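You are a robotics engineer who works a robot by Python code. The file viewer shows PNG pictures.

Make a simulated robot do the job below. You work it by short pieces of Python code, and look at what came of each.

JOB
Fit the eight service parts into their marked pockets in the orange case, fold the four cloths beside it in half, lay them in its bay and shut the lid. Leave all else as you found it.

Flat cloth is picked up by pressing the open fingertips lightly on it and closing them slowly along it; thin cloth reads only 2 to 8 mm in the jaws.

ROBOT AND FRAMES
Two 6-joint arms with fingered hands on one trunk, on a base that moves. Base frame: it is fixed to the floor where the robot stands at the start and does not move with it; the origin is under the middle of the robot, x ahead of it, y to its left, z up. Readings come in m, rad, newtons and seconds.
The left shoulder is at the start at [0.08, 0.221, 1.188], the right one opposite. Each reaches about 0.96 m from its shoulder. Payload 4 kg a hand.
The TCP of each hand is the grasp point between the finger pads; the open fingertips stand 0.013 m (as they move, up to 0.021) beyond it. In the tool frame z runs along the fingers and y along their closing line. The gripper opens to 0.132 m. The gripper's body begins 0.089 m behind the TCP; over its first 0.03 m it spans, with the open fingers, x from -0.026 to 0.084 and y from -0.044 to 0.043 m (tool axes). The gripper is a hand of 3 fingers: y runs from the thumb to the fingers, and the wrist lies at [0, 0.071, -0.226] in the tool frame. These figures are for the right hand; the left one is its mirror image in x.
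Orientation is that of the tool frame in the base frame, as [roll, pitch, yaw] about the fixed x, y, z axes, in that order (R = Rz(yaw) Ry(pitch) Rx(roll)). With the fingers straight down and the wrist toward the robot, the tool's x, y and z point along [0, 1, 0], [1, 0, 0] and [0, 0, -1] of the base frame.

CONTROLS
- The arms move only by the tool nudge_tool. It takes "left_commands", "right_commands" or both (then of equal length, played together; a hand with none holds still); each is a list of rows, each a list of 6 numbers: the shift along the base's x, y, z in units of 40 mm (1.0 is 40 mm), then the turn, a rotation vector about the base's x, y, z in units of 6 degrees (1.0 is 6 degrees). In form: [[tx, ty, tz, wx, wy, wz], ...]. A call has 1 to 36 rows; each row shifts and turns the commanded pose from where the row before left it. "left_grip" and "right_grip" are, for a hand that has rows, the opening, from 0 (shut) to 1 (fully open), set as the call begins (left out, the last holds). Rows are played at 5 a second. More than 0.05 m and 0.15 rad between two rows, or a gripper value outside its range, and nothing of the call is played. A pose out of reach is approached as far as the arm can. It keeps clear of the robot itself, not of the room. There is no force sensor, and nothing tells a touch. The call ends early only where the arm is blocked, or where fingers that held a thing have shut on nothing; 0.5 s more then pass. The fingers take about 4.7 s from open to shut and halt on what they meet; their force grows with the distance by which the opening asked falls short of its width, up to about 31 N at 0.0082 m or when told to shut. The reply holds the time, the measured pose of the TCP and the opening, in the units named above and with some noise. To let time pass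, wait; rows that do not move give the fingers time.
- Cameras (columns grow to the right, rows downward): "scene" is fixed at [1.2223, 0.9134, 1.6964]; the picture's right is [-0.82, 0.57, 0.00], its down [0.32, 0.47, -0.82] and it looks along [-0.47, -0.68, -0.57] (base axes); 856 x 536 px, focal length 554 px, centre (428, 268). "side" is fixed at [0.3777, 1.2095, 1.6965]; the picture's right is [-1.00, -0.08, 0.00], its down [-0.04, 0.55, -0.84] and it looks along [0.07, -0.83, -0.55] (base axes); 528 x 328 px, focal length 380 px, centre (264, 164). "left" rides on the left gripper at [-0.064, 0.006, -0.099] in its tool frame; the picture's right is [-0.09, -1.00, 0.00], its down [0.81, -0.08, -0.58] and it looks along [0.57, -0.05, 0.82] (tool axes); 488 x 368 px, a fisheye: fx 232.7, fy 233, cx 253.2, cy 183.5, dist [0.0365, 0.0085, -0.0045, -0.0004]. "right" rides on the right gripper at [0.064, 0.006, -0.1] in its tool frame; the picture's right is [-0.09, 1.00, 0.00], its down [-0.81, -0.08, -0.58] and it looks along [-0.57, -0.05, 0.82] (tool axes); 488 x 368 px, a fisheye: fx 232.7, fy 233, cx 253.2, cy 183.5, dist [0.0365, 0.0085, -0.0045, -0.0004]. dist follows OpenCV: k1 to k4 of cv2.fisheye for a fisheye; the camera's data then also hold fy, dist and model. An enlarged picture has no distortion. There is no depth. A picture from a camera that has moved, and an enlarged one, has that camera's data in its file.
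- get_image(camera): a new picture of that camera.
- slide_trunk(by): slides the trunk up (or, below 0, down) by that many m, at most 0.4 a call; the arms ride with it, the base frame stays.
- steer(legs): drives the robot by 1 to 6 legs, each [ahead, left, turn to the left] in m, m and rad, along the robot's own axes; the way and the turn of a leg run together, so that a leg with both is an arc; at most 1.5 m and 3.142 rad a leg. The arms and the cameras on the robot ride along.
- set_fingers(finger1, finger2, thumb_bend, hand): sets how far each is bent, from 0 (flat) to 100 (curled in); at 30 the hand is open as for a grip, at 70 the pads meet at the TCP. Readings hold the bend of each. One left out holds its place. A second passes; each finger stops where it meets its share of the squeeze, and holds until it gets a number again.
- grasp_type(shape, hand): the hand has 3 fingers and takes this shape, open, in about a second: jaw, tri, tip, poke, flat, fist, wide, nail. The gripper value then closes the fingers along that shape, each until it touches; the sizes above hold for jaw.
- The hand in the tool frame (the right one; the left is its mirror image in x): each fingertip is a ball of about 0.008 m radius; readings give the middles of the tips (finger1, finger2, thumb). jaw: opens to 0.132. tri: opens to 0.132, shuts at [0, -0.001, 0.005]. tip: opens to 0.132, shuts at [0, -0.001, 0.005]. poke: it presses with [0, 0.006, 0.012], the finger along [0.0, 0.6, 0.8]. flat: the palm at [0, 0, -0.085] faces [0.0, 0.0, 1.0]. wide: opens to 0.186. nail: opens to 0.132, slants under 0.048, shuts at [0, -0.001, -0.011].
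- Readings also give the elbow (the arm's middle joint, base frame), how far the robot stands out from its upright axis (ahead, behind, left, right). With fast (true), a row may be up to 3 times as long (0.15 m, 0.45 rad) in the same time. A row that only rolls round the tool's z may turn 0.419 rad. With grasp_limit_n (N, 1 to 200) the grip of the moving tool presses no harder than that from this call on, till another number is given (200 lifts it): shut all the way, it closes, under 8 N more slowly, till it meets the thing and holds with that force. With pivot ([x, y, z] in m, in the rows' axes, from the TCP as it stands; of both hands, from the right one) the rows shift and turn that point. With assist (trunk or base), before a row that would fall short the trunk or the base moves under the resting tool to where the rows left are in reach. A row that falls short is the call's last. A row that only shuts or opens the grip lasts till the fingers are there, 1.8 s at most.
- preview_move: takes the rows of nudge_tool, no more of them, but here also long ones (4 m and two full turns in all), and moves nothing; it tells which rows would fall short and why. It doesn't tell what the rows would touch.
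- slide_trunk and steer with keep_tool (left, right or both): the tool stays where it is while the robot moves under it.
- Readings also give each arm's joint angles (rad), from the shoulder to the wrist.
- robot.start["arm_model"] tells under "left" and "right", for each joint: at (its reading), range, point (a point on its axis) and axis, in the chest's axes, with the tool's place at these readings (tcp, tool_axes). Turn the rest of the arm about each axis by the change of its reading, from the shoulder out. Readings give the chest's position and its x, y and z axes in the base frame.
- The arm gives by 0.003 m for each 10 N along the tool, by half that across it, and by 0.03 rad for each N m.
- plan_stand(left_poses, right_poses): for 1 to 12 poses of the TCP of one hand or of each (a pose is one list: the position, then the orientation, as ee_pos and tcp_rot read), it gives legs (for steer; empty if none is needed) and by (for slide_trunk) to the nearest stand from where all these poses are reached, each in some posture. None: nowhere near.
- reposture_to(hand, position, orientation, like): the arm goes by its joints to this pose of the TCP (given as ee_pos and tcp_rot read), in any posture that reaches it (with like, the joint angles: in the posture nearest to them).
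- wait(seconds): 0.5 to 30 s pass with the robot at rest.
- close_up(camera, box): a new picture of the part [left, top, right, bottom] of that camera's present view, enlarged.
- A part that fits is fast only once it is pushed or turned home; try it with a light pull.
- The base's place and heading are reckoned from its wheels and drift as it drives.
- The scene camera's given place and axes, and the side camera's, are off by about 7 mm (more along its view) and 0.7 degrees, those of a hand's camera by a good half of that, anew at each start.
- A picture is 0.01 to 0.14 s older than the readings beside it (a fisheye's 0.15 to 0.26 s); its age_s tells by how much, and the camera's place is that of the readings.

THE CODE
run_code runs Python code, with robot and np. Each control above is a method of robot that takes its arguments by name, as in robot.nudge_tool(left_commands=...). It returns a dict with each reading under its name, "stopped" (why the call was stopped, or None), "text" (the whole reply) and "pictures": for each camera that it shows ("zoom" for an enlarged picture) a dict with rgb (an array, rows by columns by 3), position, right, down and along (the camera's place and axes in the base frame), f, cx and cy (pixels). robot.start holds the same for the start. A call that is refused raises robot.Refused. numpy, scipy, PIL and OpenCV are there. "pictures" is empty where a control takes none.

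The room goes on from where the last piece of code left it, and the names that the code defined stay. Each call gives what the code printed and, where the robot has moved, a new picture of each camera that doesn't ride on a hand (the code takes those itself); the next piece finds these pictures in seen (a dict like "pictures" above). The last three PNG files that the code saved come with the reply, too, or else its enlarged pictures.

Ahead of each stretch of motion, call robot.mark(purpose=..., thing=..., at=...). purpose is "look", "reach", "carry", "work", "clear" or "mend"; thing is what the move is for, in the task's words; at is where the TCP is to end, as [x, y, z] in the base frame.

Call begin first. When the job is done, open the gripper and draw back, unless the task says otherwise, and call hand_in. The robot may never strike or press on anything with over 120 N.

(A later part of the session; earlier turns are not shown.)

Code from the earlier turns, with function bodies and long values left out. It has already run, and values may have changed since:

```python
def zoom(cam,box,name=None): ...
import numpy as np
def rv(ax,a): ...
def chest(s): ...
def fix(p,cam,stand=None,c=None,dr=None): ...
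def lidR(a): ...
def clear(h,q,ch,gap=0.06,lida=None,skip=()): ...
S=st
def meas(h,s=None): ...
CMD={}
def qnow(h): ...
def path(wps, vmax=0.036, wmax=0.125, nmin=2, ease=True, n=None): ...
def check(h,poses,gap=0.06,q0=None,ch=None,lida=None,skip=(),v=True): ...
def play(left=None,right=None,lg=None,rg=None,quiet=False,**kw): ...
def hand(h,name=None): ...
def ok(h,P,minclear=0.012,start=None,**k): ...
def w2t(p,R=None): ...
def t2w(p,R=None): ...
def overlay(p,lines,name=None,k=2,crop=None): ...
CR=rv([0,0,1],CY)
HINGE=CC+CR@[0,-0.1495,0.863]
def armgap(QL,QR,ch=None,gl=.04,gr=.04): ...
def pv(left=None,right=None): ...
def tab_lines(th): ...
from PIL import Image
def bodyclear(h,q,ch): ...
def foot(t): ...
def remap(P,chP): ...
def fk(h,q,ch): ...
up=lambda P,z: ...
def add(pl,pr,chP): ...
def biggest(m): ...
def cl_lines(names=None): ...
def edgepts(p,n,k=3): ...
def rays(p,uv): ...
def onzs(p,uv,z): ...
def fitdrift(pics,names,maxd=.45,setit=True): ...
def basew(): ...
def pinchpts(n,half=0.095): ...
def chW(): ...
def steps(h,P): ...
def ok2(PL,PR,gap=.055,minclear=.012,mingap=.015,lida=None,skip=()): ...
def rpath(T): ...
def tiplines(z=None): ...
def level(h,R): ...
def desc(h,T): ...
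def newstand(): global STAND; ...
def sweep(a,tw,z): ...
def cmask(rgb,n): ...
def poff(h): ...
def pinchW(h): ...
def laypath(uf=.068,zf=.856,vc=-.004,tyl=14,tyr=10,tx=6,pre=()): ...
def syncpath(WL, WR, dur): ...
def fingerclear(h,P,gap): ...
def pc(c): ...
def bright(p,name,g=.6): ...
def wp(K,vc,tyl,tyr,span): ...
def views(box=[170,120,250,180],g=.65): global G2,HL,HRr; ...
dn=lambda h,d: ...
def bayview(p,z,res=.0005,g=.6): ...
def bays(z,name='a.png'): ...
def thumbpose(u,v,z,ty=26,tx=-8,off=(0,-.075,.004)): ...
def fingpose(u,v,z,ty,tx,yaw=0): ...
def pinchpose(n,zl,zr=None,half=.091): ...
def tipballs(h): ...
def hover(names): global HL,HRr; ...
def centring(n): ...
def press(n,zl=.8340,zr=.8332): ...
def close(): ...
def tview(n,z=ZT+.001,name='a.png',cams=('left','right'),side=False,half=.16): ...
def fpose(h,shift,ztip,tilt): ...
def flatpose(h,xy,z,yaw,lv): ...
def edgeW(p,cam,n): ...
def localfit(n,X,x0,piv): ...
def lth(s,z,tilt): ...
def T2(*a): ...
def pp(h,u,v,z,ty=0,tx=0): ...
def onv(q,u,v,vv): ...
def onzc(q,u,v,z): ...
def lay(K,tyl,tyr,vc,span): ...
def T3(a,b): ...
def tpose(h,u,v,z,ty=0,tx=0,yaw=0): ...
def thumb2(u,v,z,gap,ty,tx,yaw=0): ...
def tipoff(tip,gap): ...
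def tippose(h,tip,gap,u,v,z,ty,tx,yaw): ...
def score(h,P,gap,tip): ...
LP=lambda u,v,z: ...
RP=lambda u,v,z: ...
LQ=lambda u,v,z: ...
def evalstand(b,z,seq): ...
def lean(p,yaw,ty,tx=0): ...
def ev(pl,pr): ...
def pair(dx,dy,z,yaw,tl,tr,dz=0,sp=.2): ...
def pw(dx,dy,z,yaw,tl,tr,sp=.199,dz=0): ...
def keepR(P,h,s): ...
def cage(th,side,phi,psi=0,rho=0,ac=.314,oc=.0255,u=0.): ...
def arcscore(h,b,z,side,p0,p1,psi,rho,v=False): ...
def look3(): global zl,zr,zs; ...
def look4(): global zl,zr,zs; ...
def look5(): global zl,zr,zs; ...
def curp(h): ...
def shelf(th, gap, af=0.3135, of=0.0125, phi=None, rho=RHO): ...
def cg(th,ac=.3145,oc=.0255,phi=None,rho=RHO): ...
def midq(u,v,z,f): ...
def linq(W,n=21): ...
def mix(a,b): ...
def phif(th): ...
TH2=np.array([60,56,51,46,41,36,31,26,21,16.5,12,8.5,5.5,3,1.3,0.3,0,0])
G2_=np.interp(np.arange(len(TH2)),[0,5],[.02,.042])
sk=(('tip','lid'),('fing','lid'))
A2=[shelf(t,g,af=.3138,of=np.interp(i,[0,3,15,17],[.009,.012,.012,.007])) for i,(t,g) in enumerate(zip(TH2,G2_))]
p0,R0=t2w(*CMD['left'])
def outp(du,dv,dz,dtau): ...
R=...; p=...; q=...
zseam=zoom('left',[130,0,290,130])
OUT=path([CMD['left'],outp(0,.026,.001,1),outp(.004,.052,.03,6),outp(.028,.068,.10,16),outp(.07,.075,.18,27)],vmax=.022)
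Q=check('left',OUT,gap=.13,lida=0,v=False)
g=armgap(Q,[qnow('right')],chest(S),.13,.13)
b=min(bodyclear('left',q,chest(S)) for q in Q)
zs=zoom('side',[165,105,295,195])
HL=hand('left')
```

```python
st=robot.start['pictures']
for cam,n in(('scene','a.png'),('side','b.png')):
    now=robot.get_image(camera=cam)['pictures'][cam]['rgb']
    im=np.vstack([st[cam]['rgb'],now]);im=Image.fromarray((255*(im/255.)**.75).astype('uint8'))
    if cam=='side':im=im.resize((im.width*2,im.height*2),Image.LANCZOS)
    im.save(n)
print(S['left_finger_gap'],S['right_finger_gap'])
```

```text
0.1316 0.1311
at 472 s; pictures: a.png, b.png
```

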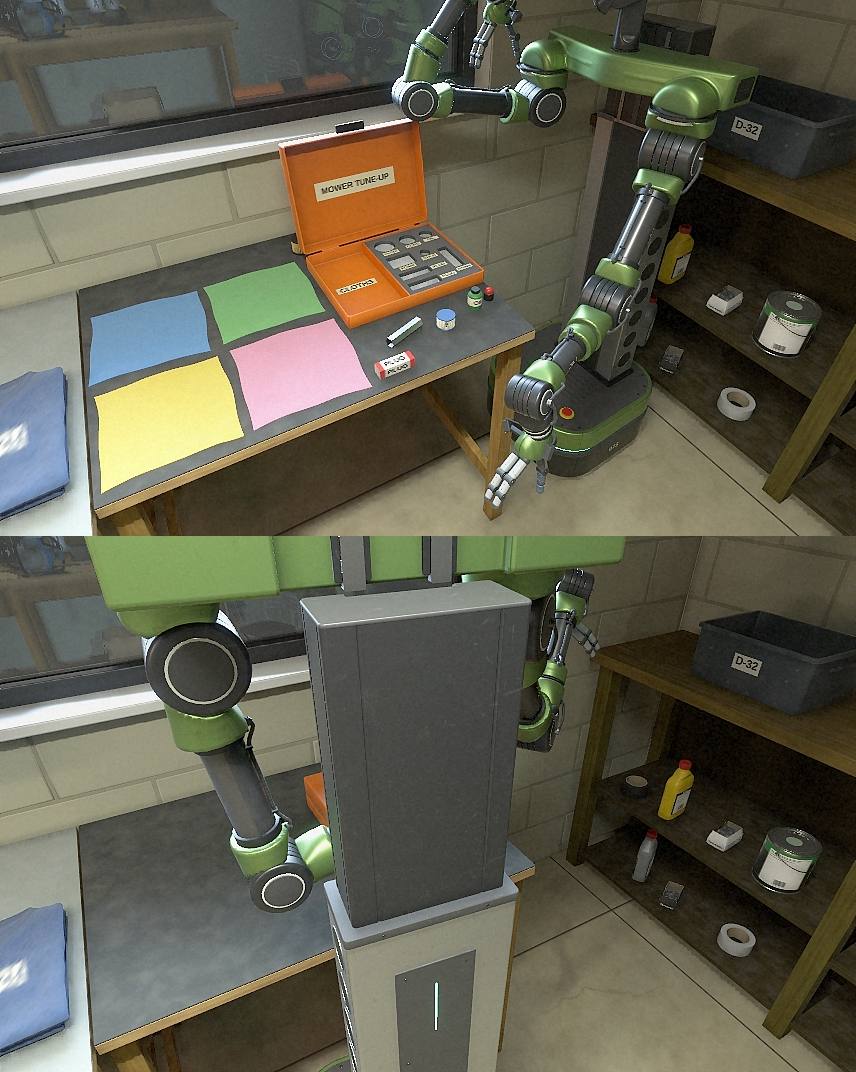

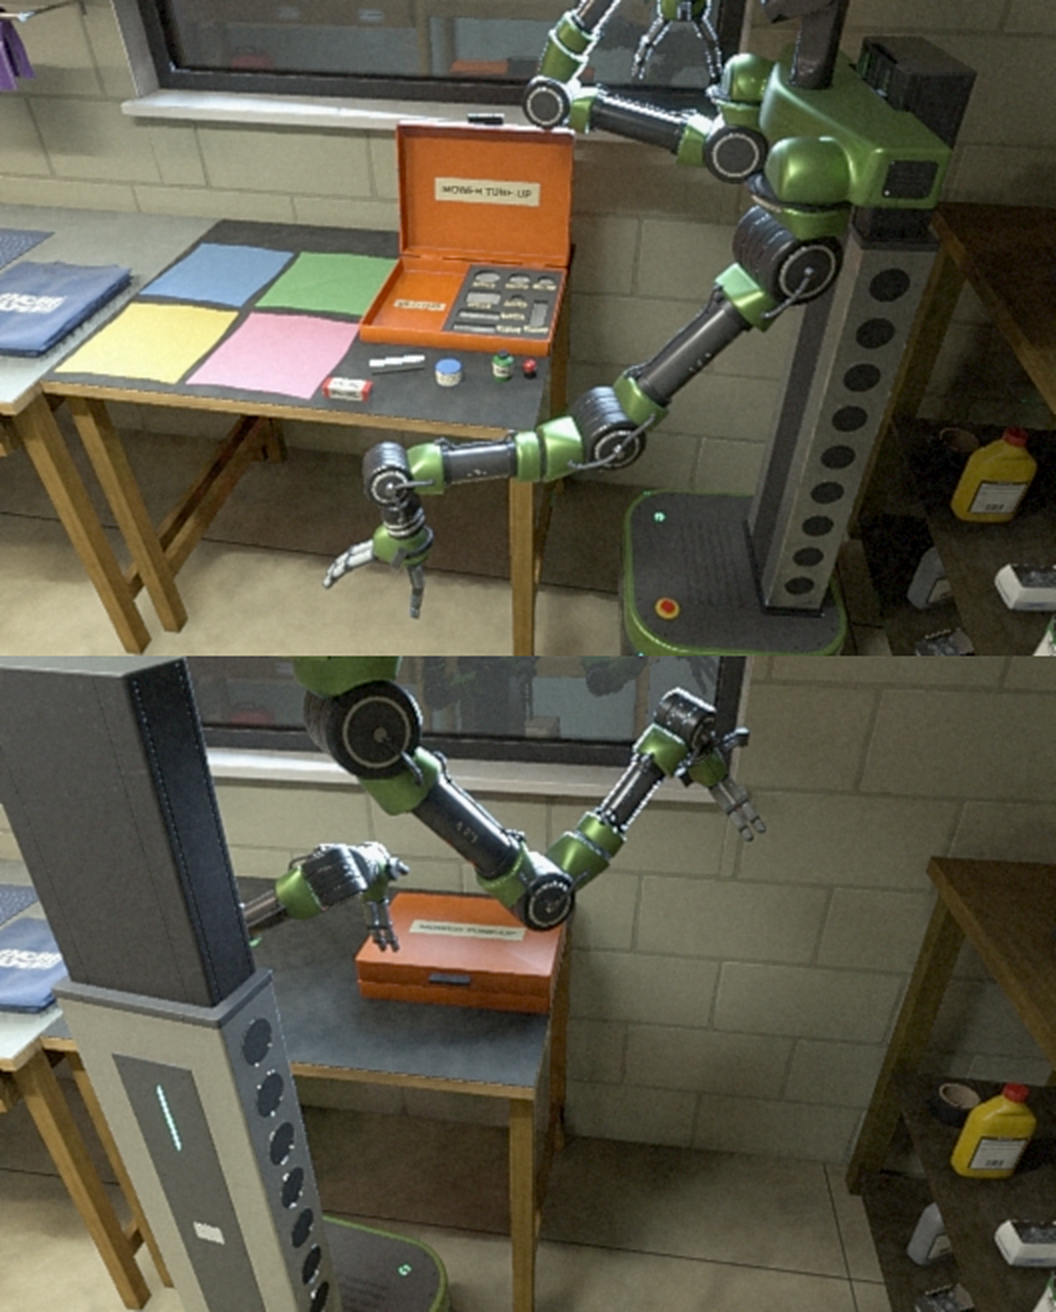

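Request:
hand_in()

```text
Handed in.
```

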